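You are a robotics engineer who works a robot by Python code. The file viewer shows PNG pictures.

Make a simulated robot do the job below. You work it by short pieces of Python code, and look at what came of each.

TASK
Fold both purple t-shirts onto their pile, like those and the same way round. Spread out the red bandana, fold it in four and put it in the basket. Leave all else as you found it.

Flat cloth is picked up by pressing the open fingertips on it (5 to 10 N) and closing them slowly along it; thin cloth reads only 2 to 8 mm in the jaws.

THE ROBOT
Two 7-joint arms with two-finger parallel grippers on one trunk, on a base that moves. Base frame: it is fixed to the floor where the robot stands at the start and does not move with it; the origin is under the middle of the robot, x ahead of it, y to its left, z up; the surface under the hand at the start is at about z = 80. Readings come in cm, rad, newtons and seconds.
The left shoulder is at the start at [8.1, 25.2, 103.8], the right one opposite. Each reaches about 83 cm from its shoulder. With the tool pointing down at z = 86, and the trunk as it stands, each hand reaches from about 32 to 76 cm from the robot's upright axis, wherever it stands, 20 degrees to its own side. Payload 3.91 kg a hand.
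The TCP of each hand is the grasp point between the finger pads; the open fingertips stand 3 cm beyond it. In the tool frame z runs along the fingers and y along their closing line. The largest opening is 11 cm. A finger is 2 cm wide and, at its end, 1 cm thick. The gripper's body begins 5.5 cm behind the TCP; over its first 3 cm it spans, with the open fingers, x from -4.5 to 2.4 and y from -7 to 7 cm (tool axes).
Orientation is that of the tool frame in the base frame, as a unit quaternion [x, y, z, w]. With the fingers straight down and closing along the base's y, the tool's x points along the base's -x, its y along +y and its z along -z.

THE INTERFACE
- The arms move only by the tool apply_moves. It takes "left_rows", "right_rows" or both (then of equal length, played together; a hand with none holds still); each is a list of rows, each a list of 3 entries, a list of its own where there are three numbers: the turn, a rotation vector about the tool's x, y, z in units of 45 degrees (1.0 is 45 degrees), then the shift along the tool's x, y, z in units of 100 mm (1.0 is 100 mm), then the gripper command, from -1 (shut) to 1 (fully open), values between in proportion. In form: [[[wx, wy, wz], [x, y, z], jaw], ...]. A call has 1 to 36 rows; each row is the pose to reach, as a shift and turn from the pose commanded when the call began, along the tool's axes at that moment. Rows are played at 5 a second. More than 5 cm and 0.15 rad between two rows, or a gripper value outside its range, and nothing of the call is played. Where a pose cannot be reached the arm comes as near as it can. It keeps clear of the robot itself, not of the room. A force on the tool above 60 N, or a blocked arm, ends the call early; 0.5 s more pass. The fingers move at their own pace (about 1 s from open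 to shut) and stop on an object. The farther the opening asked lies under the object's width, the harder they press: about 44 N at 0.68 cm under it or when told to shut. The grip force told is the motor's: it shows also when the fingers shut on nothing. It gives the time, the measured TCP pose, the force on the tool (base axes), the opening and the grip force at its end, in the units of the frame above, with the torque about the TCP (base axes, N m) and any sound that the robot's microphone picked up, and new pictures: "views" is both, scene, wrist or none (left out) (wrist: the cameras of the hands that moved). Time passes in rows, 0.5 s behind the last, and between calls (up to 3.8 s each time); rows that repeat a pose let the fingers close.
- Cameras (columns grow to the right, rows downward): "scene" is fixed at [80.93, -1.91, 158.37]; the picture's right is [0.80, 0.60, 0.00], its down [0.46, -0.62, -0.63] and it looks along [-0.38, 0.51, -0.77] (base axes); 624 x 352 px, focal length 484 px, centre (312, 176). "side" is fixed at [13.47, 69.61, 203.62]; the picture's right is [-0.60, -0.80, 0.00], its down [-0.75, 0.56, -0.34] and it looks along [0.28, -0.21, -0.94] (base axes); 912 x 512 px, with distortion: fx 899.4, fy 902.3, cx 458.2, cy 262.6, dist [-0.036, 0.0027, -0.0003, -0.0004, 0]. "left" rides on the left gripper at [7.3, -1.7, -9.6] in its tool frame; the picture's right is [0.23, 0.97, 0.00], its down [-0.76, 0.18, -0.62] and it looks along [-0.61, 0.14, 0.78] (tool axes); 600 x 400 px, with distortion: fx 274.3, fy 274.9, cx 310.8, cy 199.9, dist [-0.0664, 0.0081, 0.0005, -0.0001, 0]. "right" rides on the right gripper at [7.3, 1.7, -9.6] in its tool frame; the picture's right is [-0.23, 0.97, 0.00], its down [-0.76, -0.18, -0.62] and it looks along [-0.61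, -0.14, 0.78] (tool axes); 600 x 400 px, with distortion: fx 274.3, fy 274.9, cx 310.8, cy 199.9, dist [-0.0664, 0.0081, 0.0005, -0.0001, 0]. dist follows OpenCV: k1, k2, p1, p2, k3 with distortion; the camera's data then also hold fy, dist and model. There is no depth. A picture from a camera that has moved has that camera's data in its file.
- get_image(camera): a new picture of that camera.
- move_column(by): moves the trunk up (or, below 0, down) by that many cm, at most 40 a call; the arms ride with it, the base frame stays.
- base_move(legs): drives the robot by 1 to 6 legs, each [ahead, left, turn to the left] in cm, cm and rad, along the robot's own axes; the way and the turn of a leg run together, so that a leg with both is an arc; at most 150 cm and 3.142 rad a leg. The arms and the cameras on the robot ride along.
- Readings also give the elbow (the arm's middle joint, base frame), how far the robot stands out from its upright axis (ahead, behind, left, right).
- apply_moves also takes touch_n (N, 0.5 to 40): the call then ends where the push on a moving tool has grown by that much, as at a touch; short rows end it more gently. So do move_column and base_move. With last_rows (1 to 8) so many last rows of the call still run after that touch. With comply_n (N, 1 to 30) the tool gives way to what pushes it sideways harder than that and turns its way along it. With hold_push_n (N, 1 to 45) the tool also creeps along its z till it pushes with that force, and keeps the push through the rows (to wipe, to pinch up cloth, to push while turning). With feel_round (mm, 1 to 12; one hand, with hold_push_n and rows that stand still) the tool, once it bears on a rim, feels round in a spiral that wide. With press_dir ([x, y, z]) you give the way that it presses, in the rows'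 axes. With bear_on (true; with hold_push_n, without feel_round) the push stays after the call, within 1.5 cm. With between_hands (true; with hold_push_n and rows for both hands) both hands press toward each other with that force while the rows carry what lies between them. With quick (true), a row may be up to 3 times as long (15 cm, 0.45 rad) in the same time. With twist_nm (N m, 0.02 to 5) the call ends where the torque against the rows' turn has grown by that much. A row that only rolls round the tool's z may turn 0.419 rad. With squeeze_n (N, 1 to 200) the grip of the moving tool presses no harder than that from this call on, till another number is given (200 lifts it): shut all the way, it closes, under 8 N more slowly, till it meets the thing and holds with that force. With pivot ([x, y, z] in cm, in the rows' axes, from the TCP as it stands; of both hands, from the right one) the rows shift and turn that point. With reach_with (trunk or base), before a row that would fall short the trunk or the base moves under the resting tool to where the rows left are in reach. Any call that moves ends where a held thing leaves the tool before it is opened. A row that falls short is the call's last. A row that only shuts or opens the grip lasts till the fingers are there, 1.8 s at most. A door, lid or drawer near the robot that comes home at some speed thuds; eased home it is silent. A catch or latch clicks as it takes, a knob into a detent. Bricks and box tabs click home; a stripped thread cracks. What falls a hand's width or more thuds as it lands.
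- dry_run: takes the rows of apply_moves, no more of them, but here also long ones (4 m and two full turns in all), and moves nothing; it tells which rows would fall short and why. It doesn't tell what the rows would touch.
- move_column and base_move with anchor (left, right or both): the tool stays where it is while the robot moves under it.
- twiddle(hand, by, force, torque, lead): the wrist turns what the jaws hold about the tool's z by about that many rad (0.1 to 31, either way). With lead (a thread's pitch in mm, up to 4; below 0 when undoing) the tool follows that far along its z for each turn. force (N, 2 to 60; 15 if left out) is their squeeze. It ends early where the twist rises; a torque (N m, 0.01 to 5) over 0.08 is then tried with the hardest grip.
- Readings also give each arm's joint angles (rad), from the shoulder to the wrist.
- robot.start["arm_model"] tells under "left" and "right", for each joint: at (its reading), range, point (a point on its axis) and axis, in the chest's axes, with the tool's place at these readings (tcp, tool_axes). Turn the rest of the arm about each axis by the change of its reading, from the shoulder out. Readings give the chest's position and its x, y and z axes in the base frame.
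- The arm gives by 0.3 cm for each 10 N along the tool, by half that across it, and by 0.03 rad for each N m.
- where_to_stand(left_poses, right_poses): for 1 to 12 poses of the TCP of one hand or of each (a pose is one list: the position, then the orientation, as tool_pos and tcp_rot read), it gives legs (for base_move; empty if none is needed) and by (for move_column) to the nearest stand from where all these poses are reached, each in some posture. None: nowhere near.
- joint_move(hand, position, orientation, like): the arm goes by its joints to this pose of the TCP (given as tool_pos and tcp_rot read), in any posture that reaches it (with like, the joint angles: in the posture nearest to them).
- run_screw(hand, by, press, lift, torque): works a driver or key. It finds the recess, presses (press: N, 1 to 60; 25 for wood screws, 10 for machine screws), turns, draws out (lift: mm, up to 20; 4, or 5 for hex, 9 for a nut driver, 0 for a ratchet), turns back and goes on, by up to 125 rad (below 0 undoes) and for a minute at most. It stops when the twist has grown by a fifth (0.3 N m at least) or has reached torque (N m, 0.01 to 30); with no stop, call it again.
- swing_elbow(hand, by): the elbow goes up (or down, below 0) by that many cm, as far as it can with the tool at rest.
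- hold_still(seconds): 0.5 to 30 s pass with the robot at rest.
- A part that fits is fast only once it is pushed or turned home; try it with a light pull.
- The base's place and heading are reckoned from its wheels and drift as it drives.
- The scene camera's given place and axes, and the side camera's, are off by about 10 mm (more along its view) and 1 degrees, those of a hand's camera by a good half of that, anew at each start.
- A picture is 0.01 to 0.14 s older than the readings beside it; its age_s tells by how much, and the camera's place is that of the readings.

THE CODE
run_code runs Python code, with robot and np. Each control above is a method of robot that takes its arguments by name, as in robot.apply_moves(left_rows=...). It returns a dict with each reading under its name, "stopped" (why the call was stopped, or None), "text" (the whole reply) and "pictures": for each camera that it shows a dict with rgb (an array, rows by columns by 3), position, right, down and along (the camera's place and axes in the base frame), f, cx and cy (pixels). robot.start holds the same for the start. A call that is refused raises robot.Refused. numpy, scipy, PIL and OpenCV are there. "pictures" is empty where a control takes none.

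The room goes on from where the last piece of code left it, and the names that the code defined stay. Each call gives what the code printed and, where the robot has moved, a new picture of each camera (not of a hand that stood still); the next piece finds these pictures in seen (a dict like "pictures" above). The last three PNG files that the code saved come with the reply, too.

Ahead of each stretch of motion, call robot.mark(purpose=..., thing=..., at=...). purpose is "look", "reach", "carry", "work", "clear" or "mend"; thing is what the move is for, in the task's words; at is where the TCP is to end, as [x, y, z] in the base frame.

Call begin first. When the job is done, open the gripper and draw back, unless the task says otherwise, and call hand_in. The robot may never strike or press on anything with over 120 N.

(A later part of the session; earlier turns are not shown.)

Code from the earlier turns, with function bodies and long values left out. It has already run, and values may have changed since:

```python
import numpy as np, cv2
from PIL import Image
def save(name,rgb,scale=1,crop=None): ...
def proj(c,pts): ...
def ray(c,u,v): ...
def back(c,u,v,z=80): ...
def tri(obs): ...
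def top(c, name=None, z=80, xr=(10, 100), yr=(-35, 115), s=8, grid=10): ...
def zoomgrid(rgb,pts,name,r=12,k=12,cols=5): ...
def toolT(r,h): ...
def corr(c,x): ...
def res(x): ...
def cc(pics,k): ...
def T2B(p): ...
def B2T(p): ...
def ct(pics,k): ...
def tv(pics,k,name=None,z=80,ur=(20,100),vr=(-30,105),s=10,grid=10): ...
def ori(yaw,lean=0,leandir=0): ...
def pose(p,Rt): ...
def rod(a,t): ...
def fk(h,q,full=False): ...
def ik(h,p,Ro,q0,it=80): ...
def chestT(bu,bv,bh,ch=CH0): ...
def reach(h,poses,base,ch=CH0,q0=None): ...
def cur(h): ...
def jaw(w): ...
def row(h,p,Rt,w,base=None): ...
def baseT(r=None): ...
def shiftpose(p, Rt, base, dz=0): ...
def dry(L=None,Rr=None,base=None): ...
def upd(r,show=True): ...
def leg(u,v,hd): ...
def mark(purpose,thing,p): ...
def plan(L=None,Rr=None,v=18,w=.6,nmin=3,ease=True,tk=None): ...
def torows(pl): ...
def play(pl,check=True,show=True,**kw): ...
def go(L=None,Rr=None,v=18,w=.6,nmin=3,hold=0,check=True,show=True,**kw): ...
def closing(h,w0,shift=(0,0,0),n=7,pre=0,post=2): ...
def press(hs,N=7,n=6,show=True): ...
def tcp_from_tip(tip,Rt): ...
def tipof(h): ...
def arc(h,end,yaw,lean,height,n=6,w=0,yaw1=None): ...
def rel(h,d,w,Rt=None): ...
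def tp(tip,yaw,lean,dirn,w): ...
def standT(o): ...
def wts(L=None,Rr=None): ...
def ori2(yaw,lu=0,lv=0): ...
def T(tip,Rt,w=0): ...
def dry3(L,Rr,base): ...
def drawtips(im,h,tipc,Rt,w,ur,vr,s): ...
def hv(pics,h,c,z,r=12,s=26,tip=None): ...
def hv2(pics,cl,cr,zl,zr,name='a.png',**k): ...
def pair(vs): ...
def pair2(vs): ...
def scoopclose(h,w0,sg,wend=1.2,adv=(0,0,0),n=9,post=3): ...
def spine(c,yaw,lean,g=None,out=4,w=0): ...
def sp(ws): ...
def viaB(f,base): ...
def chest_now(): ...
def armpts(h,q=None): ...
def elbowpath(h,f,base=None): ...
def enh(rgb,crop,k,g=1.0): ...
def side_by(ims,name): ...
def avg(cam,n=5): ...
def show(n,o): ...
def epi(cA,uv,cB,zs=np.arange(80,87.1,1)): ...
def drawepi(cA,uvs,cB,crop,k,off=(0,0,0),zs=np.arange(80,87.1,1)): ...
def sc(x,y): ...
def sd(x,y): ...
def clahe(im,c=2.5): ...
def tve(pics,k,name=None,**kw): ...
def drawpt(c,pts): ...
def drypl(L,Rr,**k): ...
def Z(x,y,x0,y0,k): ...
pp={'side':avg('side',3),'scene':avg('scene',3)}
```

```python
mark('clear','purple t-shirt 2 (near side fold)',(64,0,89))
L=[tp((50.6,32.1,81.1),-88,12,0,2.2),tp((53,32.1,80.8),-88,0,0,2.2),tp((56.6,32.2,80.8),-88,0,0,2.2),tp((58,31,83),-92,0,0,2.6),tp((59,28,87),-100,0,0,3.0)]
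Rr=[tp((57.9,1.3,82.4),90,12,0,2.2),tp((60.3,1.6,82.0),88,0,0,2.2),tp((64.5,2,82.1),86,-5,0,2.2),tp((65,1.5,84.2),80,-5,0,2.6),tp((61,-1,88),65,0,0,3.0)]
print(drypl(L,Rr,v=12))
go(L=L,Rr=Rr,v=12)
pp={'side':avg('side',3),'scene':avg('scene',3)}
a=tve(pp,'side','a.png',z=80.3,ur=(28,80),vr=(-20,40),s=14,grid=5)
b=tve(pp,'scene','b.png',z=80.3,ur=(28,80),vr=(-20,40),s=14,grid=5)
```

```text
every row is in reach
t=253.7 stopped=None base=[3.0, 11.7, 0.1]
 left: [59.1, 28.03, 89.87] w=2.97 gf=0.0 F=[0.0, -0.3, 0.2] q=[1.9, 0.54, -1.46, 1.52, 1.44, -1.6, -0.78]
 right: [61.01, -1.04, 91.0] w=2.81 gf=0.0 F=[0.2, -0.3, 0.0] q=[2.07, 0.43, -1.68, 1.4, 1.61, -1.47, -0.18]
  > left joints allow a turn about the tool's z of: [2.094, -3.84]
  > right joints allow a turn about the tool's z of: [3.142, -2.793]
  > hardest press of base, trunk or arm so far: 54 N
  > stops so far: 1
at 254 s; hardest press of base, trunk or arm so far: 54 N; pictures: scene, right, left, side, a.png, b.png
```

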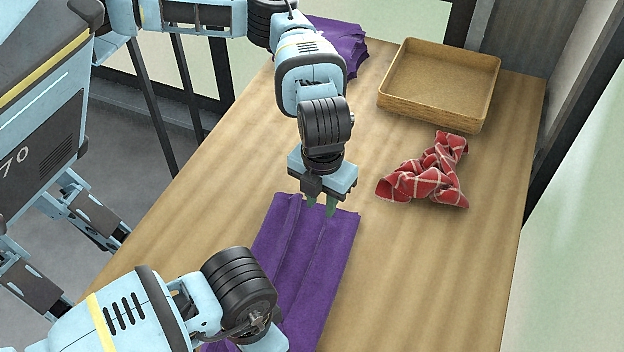

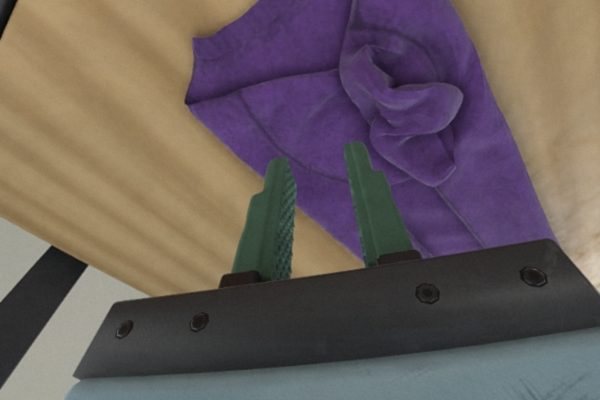

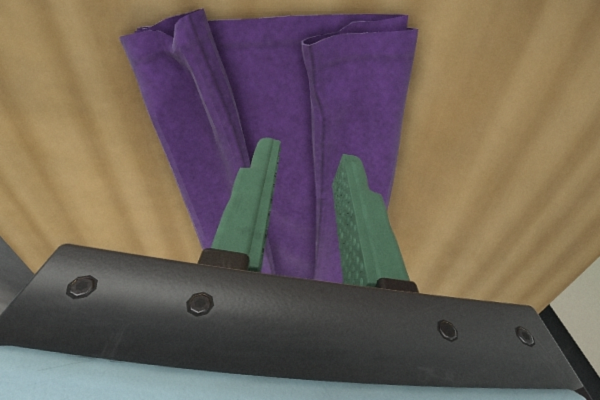

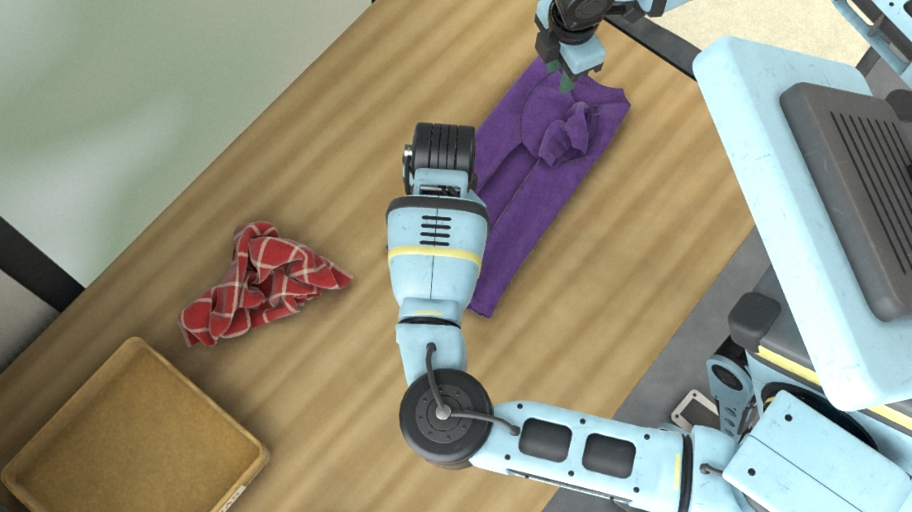

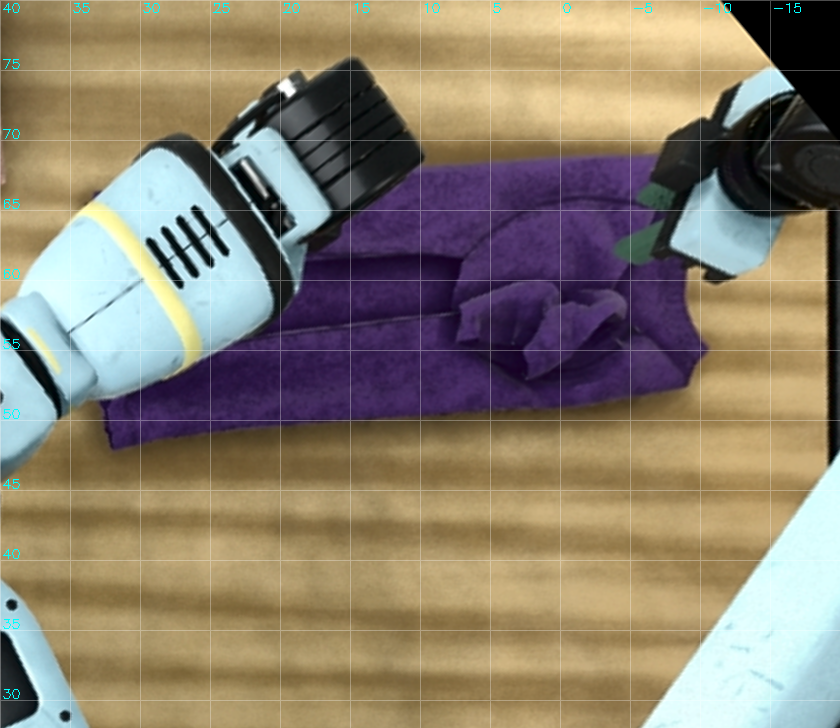

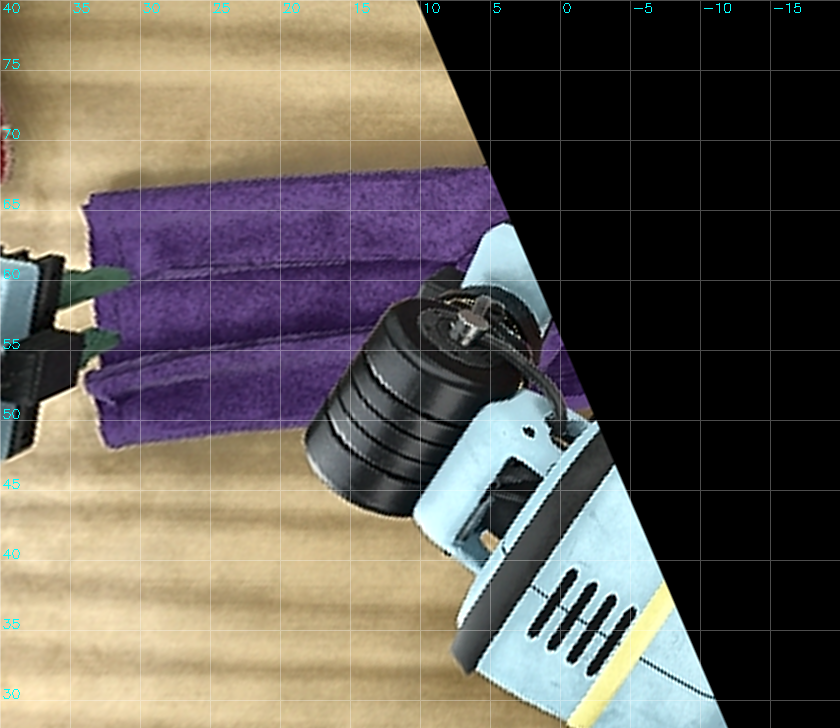

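```python
pp={'side':avg('side',8),'right':avg('right',5)}
side_by([enh(pp['side']['rgb'],(525,85,625,185),8),enh(pp['right']['rgb'],(320,20,490,200),4)],'a.png')
```

```text
at 254 s; hardest press of base, trunk or arm so far: 54 N; pictures: a.png
```

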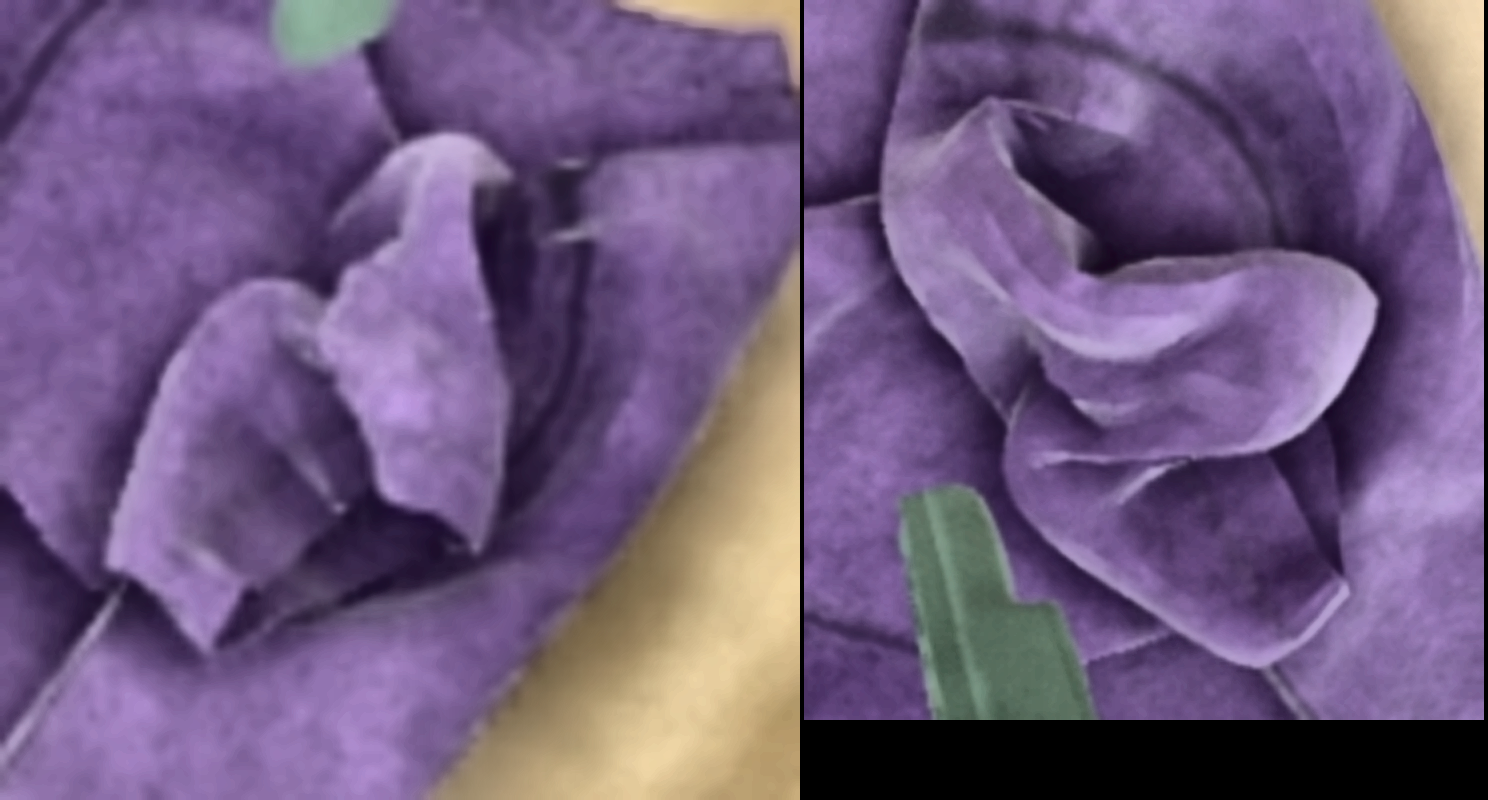

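```python
cs,cr=ct(pp,'side'),ct(pp,'right')
cs=dict(cs);cs['position']=np.array(cs['position'])+[-0.7,0.9,0]
for n,a,b in [('topcorner',(480,550),(1376,305)),('lowcorner',(207,655),(1348,590)),('armpit',(112,570),(1262,666)),('shoulder ridge',(450,135),(995,100)),('mid',(260,283),(1010,470))]:
    print(n,tri([(cs,*Z(*a,525,85,8)),(cr,*Z(b[0]-804,b[1],320,20,4))]))
print('neck tip check',tri([(cs,*Z(778,35,525,85,8)),(cr,*proj(cr,[54.2,-9.6,80.4]))]))
print(back(cr,193,38,80.4),back(cr,184,103,80.7))
tv(pp,'right','a.png',z=82,ur=(45,72),vr=(-14,14),s=28,grid=2);None
```

```text
topcorner (array([52.03605012,  3.94463234, 81.53299013]), [np.float64(0.08008720605498446), np.float64(0.08008720605498508)])
lowcorner (array([54.58791702,  9.08932636, 81.79040248]), [np.float64(0.03239609124016337), np.float64(0.03239609124015708)])
armpit (array([56.79466833,  9.15379763, 82.51873591]), [np.float64(0.0362835604171573), np.float64(0.03628356041715239)])
shoulder ridge (array([56.61950903, -2.62717071, 82.53921993]), [np.float64(0.8967579091211373), np.float64(0.8967579091211296)])
mid (array([58.54421082,  2.40272368, 82.23217019]), [np.float64(0.12219506750061125), np.float64(0.12219506750061043)])
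neck tip check (array([54.2767959 , -9.54649081, 80.39485603]), [np.float64(0.09309139756574777), np.float64(0.09309139756574904)])
[64.22830499 -9.75445483 80.4       ] [68.03044782 -7.47993761 80.7       ]
at 254 s; hardest press of base, trunk or arm so far: 54 N; pictures: a.png
```

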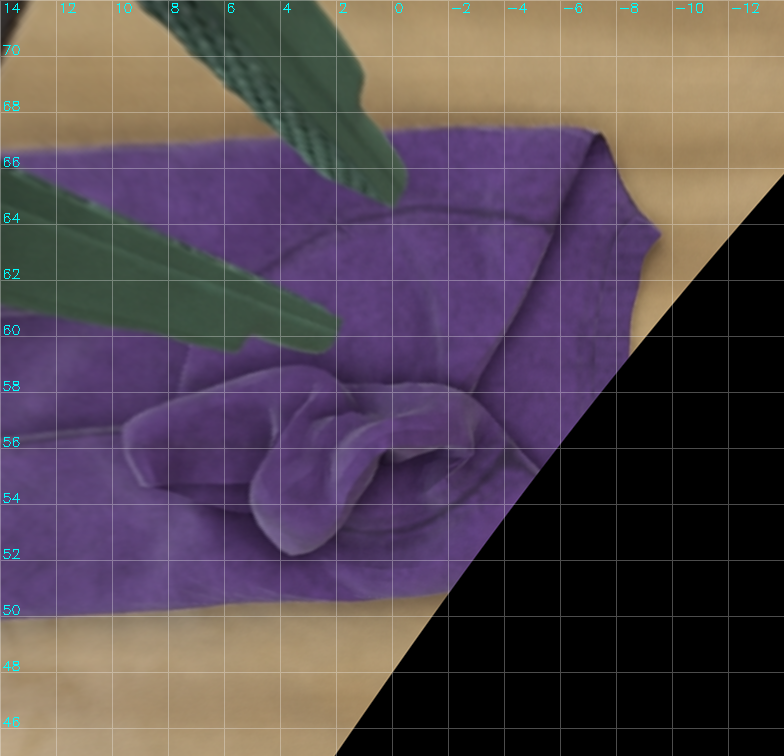

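```python
mark('mend','purple t-shirt 2 (near cuff)',(53.3,3,87.8))
go(Rr=[T((53.3,3.0,84.8),ori2(5),5.0)],v=14,w=.8,hold=1)
pp2={'right':avg('right',4)}
Image.fromarray(np.hstack([hv(pp2,'right',(55,3),81.4,r=8,s=40),hv(pp2,'right',(55,3),82.6,r=8,s=40)])).save('a.png')
```

```text
t=256.3 stopped=None base=[3.0, 11.7, 0.1]
 left: [59.09, 28.03, 89.86] w=2.97 gf=0.1 F=[-0.2, -0.3, 0.0] q=[1.9, 0.54, -1.46, 1.52, 1.44, -1.6, -0.78]
 right: [53.35, 3.06, 87.78] w=4.92 gf=0.1 F=[-0.0, -0.2, 0.0] q=[2.03, 0.44, -1.72, 1.68, 1.54, -1.42, 1.16]
  > right joints allow a turn about the tool's z of: [1.745, -4.014]
  > hardest press of base, trunk or arm so far: 54 N
  > stops so far: 1
at 256 s; hardest press of base, trunk or arm so far: 54 N; pictures: scene, right, side, a.png
```

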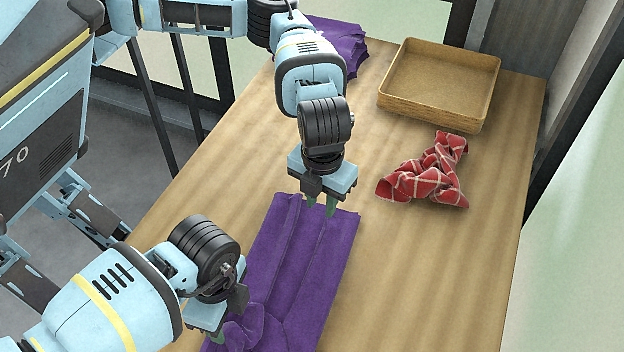

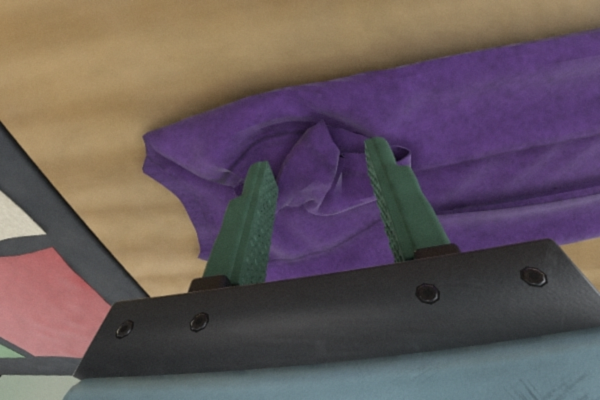

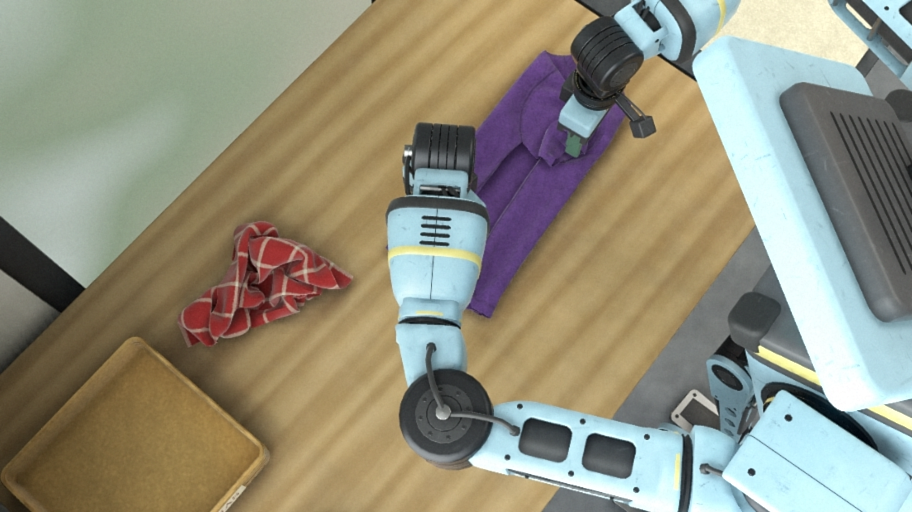

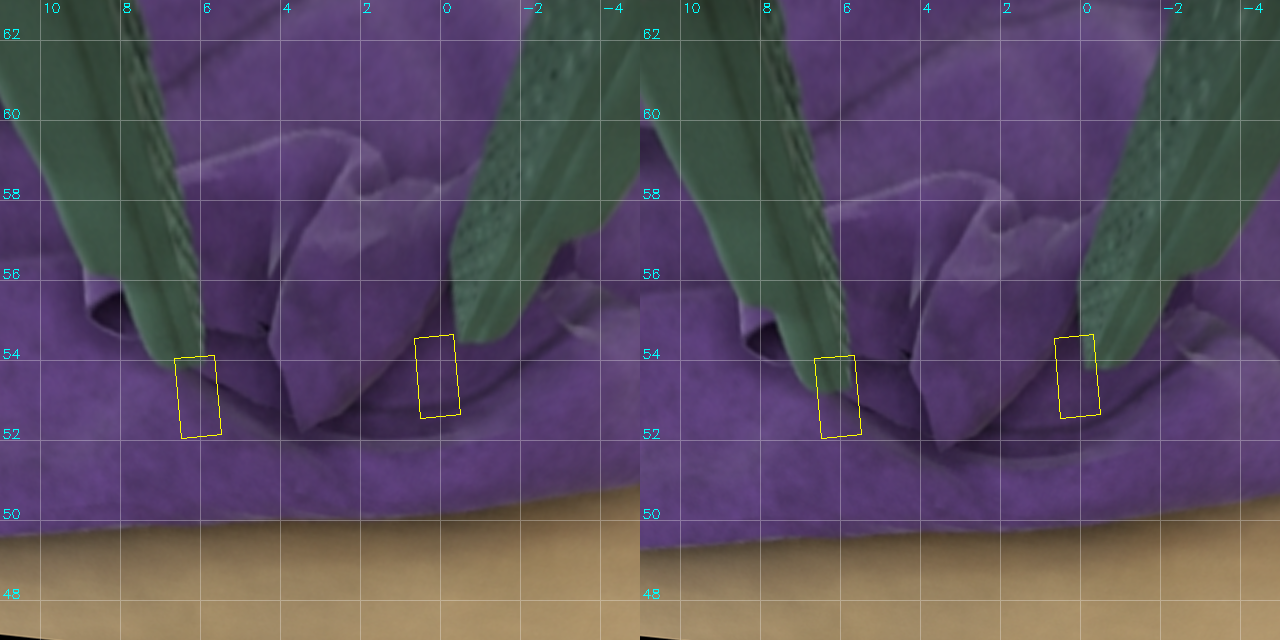

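```python
cr2=ct(pp2,'right')
print(tri([(cr,*Z(1376-804,305,320,20,4)),(cr2,322,119)]),tri([(cs,*Z(480,550,525,85,8)),(cr2,322,119)]))
print('armhole',tri([(cr,*Z(1200-804,105,320,20,4)),(cr2,262,134)]))
Image.fromarray(enh(pp2['right']['rgb'],(200,80,430,240),5)).save('a.png')
```

```text
(array([52.10712212,  3.60196776, 81.92348252]), [np.float64(0.16404714522714967), np.float64(0.16404714522713762)]) (array([52.22150568,  3.5263215 , 80.93384781]), [np.float64(0.1564308120758058), np.float64(0.1564308120758302)])
armhole (array([52.99681579, -0.45983551, 80.57833617]), [np.float64(0.07465477173356083), np.float64(0.07465477173355844)])
at 256 s; hardest press of base, trunk or arm so far: 54 N; pictures: a.png
```

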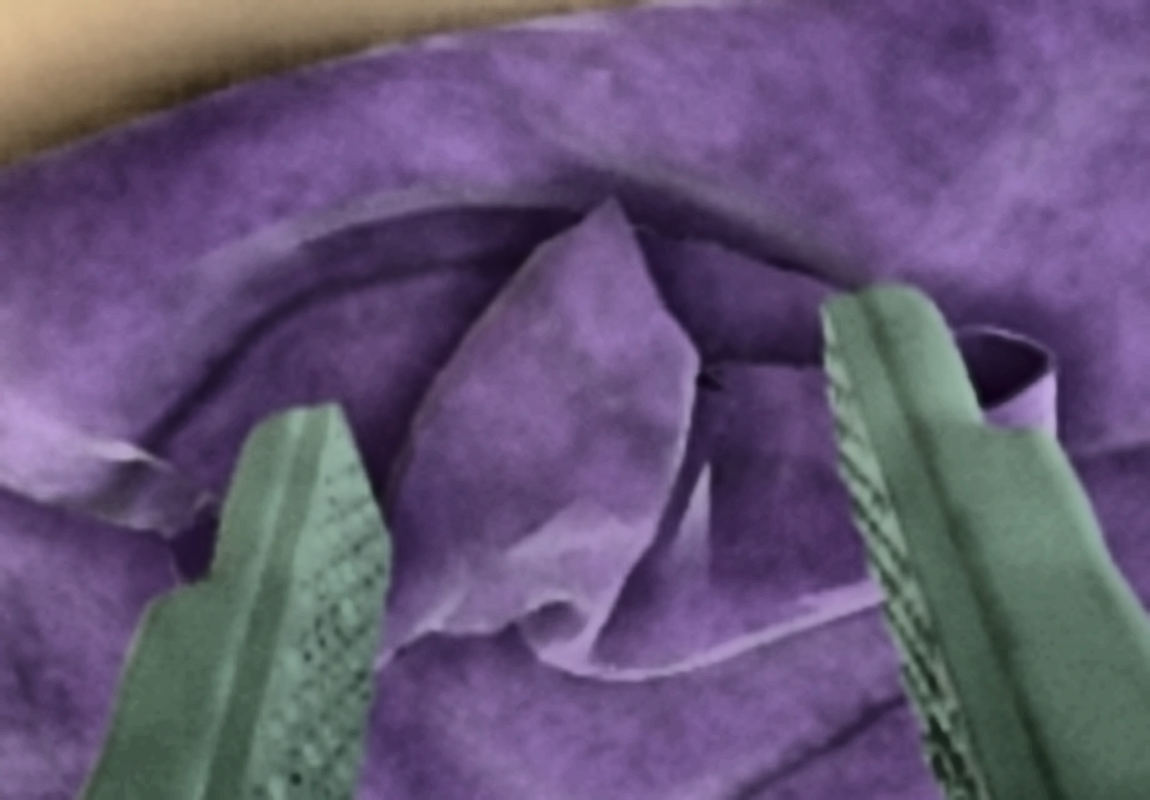

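```python
mark('mend','purple t-shirt 2 (near cuff)',(53.5,2.5,84.35))
go(Rr=[T((53.5,2.5,81.35),ori2(8),4.5)],v=8,show=False)
r=play({'right':closing('right',4.5,(0,0,0),n=6,post=2)},check=False)
Image.fromarray(enh(robot.get_image(camera='right')['pictures']['right']['rgb'],(150,40,480,260),3)).save('a.png')
```

```text
t=260.6 stopped=None base=[3.0, 11.7, 0.1]
 left: [59.09, 28.03, 89.86] w=2.97 gf=0.0 F=[0.0, -0.2, 0.2] q=[1.9, 0.54, -1.46, 1.52, 1.44, -1.6, -0.78]
 right: [53.5, 2.51, 84.38] w=0.33 gf=43.2 F=[0.3, -0.2, 0.0] q=[1.97, 0.44, -1.74, 1.66, 1.47, -1.37, 1.1]
  > right joints allow a turn about the tool's z of: [1.92, -4.014]
  > hardest press of base, trunk or arm so far: 54 N
  > stops so far: 1
at 261 s; hardest press of base, trunk or arm so far: 54 N; pictures: scene, right, side, a.png
```

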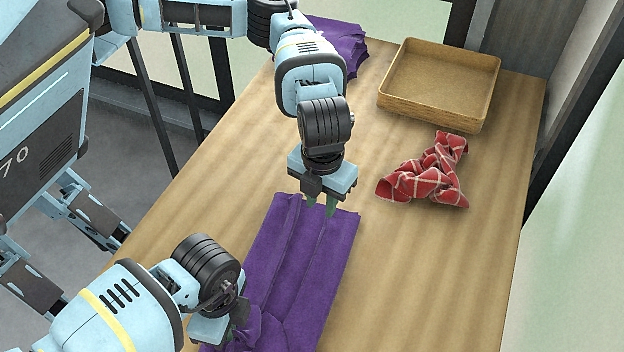

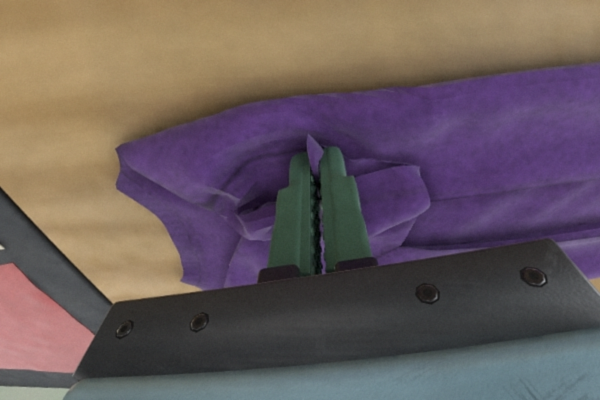

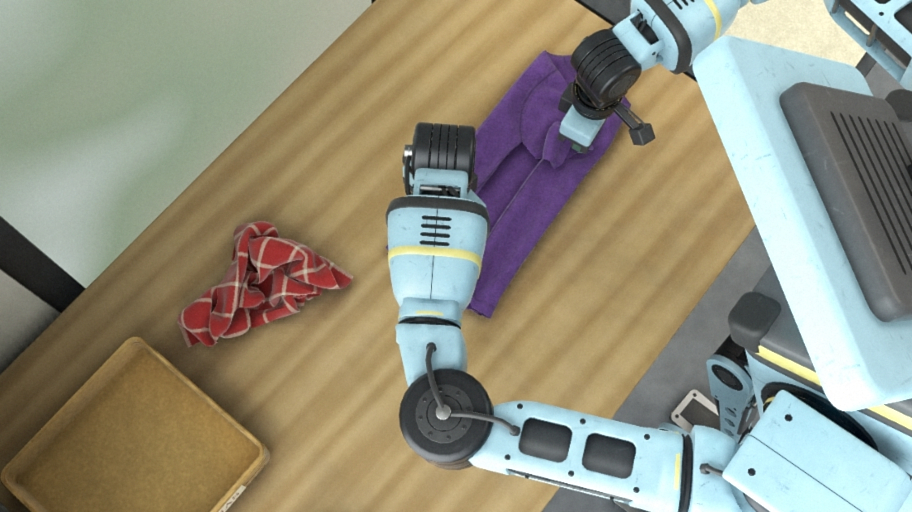

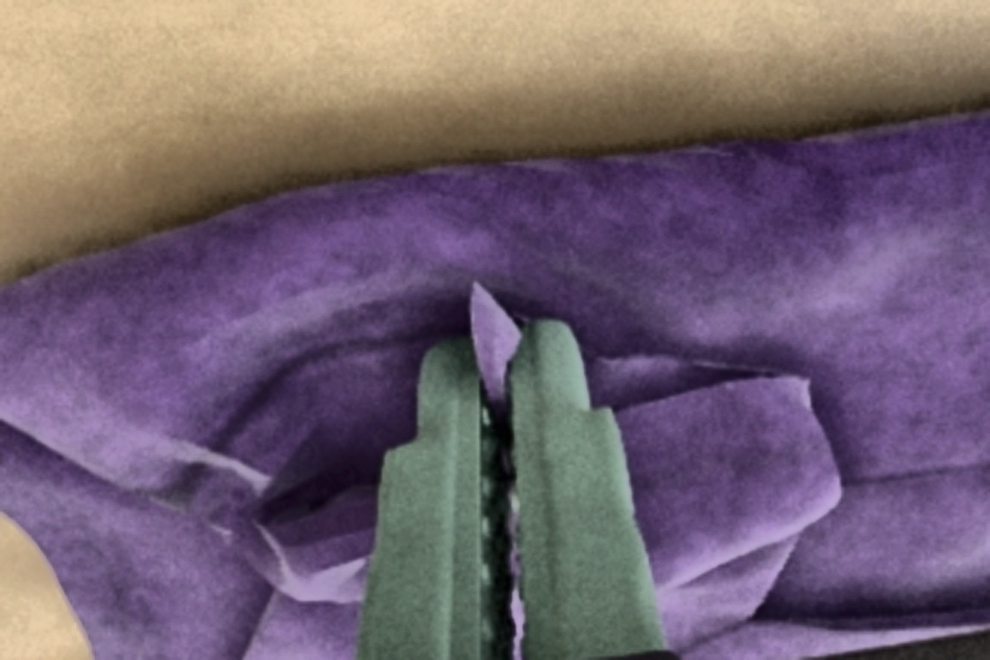

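```python
for ln in (28,22,15):
    f=arc('right',(61.3,1.9,82.9),8,ln,3.2,yaw1=0);t=drypl(None,f,v=10);print(ln,t)
    if 'every row' in t: break
mark('mend','purple t-shirt 2 (near cuff)',(62.4,1.9,85.7))
go(Rr=f,v=10,hold=1)
pp={'side':avg('side',3),'scene':avg('scene',3)}
a=tve(pp,'side','a.png',z=80.3,ur=(40,80),vr=(-20,40),s=14,grid=5)
```

```text
28 right hand would fall short: row 8 (row 8: the arm is stretched; short by 0.4 cm and 0.0 rad; the last pose is in reach with the trunk moved by -5.0 cm; with reach_with the robot looks for a place from which the rows are in reach)
22 every row is in reach
t=263.1 stopped=None base=[3.0, 11.7, 0.1]
 left: [59.08, 28.04, 89.9] w=2.97 gf=0.0 F=[-0.0, -0.2, 0.2] q=[1.9, 0.54, -1.45, 1.52, 1.44, -1.6, -0.78]
 right: [62.55, 1.72, 85.68] w=0.33 gf=43.7 F=[0.2, 0.3, 0.2] q=[1.93, 0.08, -1.66, 0.66, 1.81, -1.72, 0.58]
  > right joints allow a turn about the tool's z of: [2.443, -3.491]
  > hardest press of base, trunk or arm so far: 54 N
  > stops so far: 1
at 263 s; hardest press of base, trunk or arm so far: 54 N; pictures: scene, right, side, a.png
```

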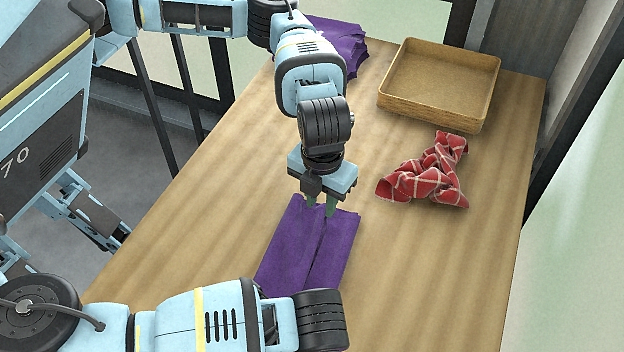

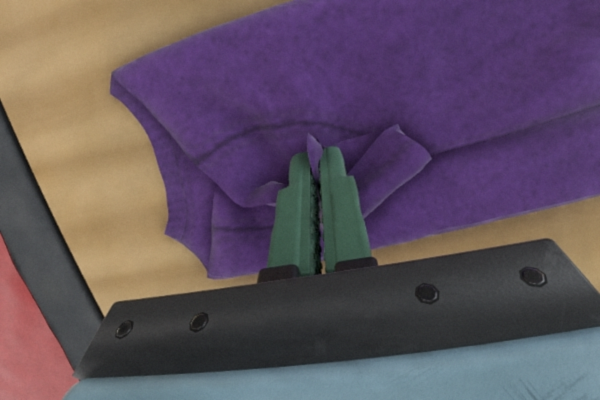

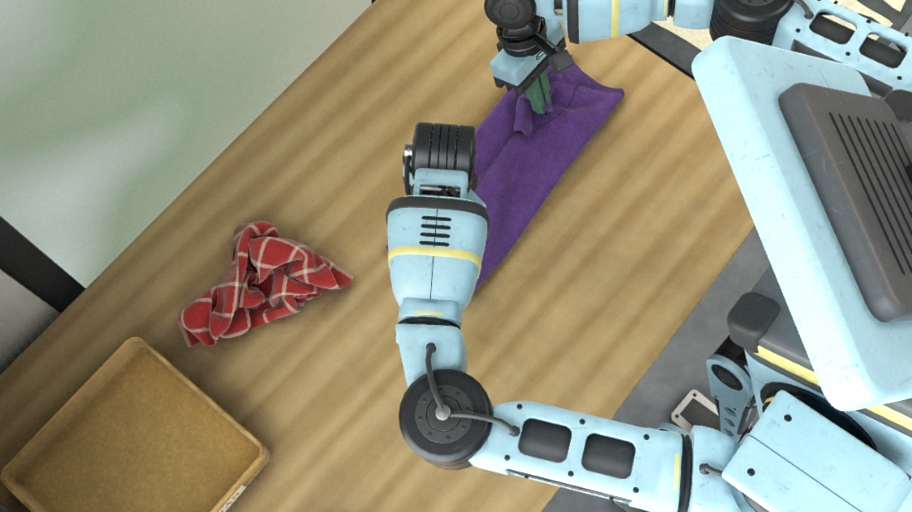

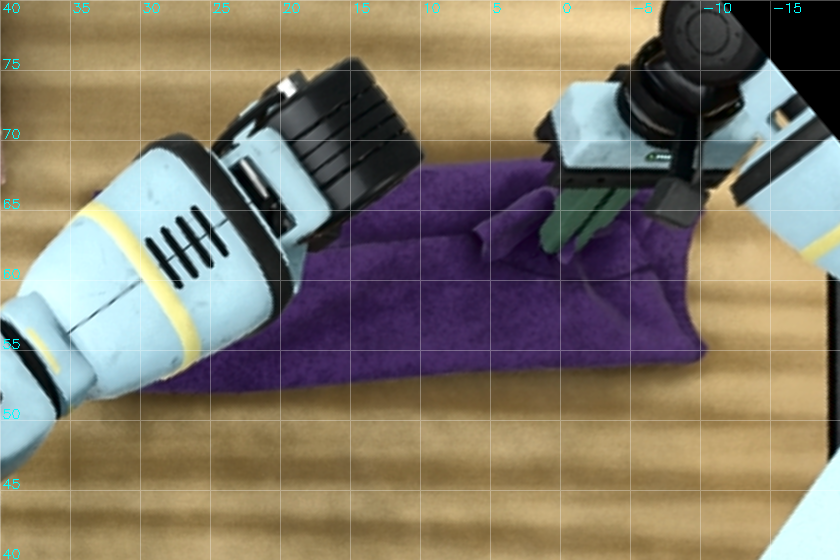

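```python
Rr=[tp((58,1.8,87),0,12,0,0),tp((52.5,1.6,90.3),0,0,0,0),tp((46,1.4,91.3),0,15,180,0)]
L=[T((54,28.5,86.5),ori2(-100),3.0),T((49,29,86.2),ori2(-98),3.4),T((44,29,86),ori2(-96),3.8)]
mark('mend','purple t-shirt 2 (near side fold)',(45.2,1.4,94.2))
go(L=L,Rr=Rr,v=13,hold=1)
pp={'side':avg('side',4),'scene':avg('scene',4),'left':avg('left',3)}
a=tve(pp,'side','a.png',z=80.3,ur=(30,80),vr=(-20,40),s=14,grid=5)
b=tve(pp,'scene','b.png',z=80.3,ur=(30,80),vr=(-20,40),s=14,grid=5)
```

```text
t=266.2 stopped=None base=[3.0, 11.7, 0.1]
 left: [44.02, 29.05, 88.97] w=3.7 gf=0.1 F=[0.1, -0.3, 0.1] q=[1.83, 0.79, -1.48, 2.16, 1.4, -1.6, -0.33]
 right: [45.21, 1.52, 94.23] w=0.33 gf=43.0 F=[0.2, -0.4, -0.2] q=[2.19, 0.57, -1.72, 2.21, 1.36, -1.46, 1.66]
  > left joints allow a turn about the tool's z of: [2.618, -3.316]
  > right joints allow a turn about the tool's z of: [1.396, -4.712]
  > hardest press of base, trunk or arm so far: 54 N
  > stops so far: 1
at 266 s; hardest press of base, trunk or arm so far: 54 N; pictures: scene, right, left, side, a.png, b.png
```

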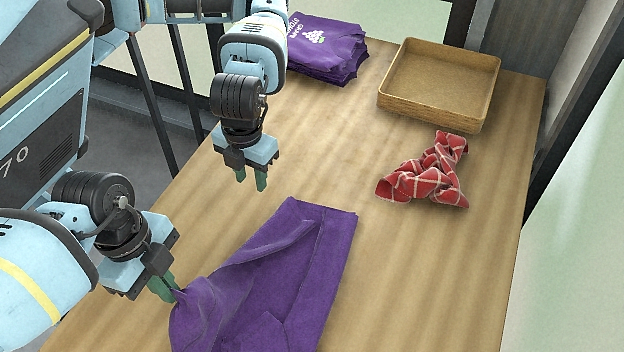

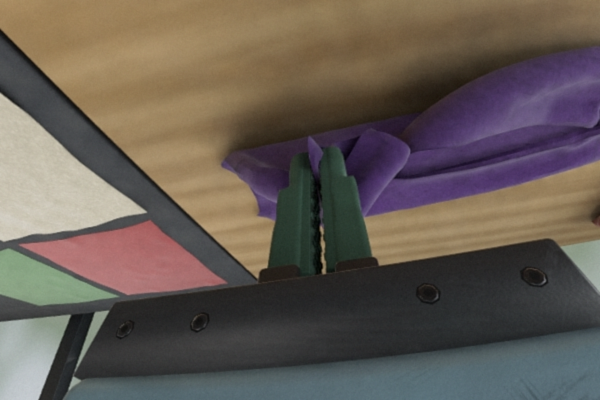

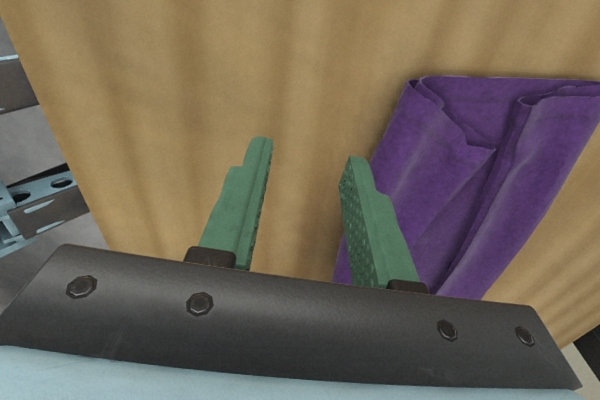

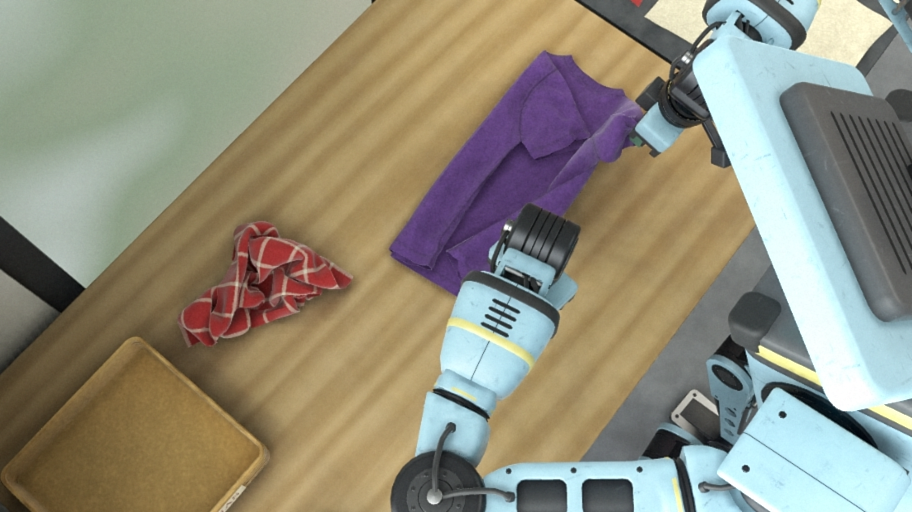

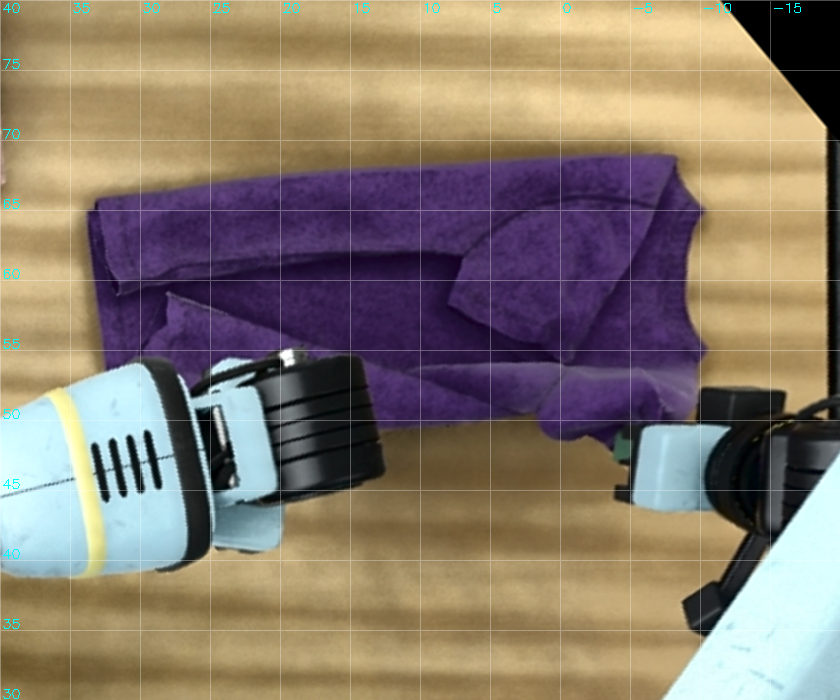

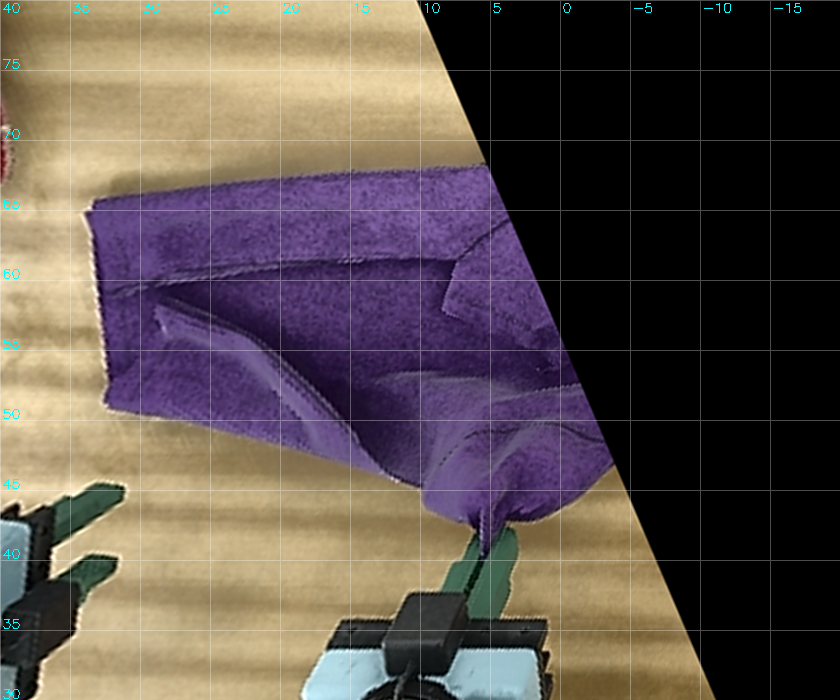

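```python
print([ (j['range']) for j in robot.start['arm_model']['right']['joints']] if 'joints' in robot.start['arm_model']['right'] else robot.start['arm_model']['right'].keys())
for base in [None,(8,12,0),(11,12,0)]:
    for ln in (35,45,55,65):
        Rr=[tp((46,1.4,91.3),0,15,180,0),tp((46,1.4,89),0,0,0,0),tp((52,1.5,88),0,ln*.5,0,0),tp((57,1.6,82.8),0,ln,0,0)]
        try: print(base,ln,dry3(None,Rr,base)[:200].replace('\n',' | '))
        except Exception as e: print(e)
```

```text
dict_keys(['at', 'range', 'point', 'axis', 'slides', 'tcp', 'tool_axes'])
None 35 every row is in reach
None 45 right hand would fall short: row 4 (row 4: joint 6 at its end (1 is at the shoulder); short by 1.3 cm and 0.07 rad; the last pose is in reach with the trunk moved by -10.0 cm; with reach_with the robo
None 55 right hand would fall short: row 4 (row 4: joint 6 at its end (1 is at the shoulder); short by 3.1 cm and 0.175 rad; no clear posture reaches the last pose from here; it does with the base 10.0 cm ahe
None 65 right hand would fall short: row 4 (row 4: joint 6 at its end (1 is at the shoulder); short by 4.8 cm and 0.297 rad; no clear posture reaches the last pose from here; it does with the base 10.0 cm ahe
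(8, 12, 0) 35 every row is in reach
(8, 12, 0) 45 every row is in reach
(8, 12, 0) 55 right hand would fall short: row 4 (row 4: joint 6 at its end (1 is at the shoulder); short by 0.7 cm and 0.035 rad; the last pose is in reach with the trunk moved by -15.0 cm; with reach_with the rob
(8, 12, 0) 65 right hand would fall short: row 4 (row 4: joint 6 at its end (1 is at the shoulder); short by 2.3 cm and 0.14 rad; no clear posture reaches the last pose from here; it does with the base 10.0 cm ahea
(11, 12, 0) 35 every row is in reach
(11, 12, 0) 45 every row is in reach
(11, 12, 0) 55 every row is in reach
(11, 12, 0) 65 right hand would fall short: row 4 (row 4: joint 6 at its end (1 is at the shoulder); short by 1.1 cm and 0.07 rad; no clear posture reaches the last pose from here; it does with the base 10.0 cm ahea
at 266 s; hardest press of base, trunk or arm so far: 54 N; pictures: scene, side
```

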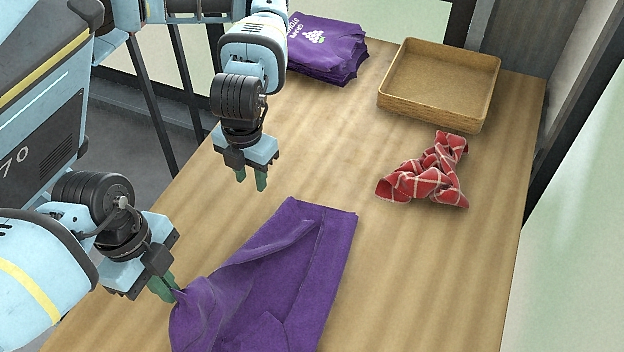

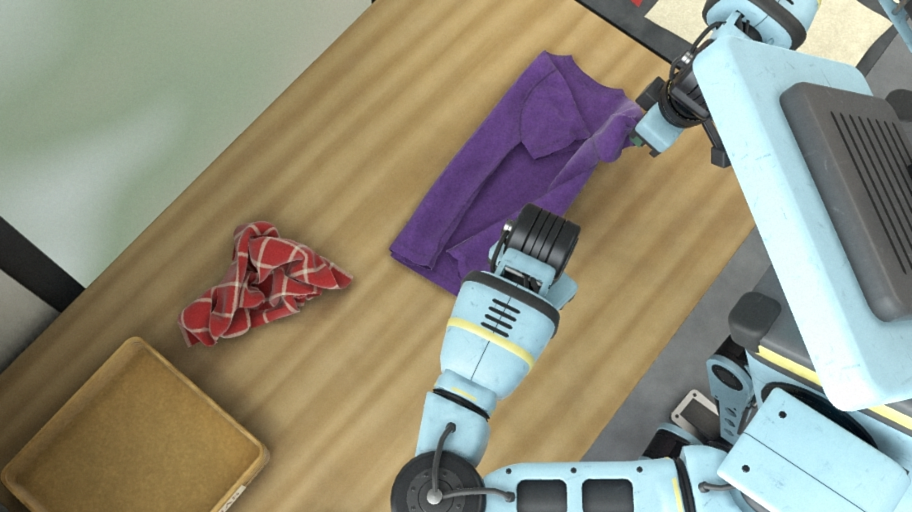

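```python
mark('mend','purple t-shirt 2 (near hem corner)',(52.3,29.2,89))
upd(robot.base_move(legs=[leg(11.3,11.9,0)],anchor='right'))
pp={'side':avg('side',4),'scene':avg('scene',4),'left':avg('left',4)}
Image.fromarray(np.hstack([hv(pp,'left',(55,27),80.4,r=9,s=36),hv(pp,'left',(55,27),81.4,r=9,s=36)])).save('a.png')
Image.fromarray(enh(pp['left']['rgb'],(220,40,520,280),4)).save('b.png')
Image.fromarray(enh(pp['scene']['rgb'],(240,185,370,285),8)).save('c.png')
```

```text
t=268.9 stopped=None base=[11.9, 11.9, -0.2]
 left: [52.65, 29.15, 88.98] w=3.7 gf=0.2 F=[-0.2, -0.1, 0.4] q=[1.83, 0.79, -1.48, 2.16, 1.4, -1.6, -0.33]
 right: [45.46, 1.4, 94.17] w=0.33 gf=43.3 F=[-0.1, -0.2, -0.3] q=[2.21, 0.55, -1.72, 2.47, 1.35, -1.52, 1.93]
  > hardest press of base, trunk or arm so far: 54 N
  > stops so far: 1
at 269 s; hardest press of base, trunk or arm so far: 54 N; pictures: scene, left, side, a.png, b.png, c.png
```

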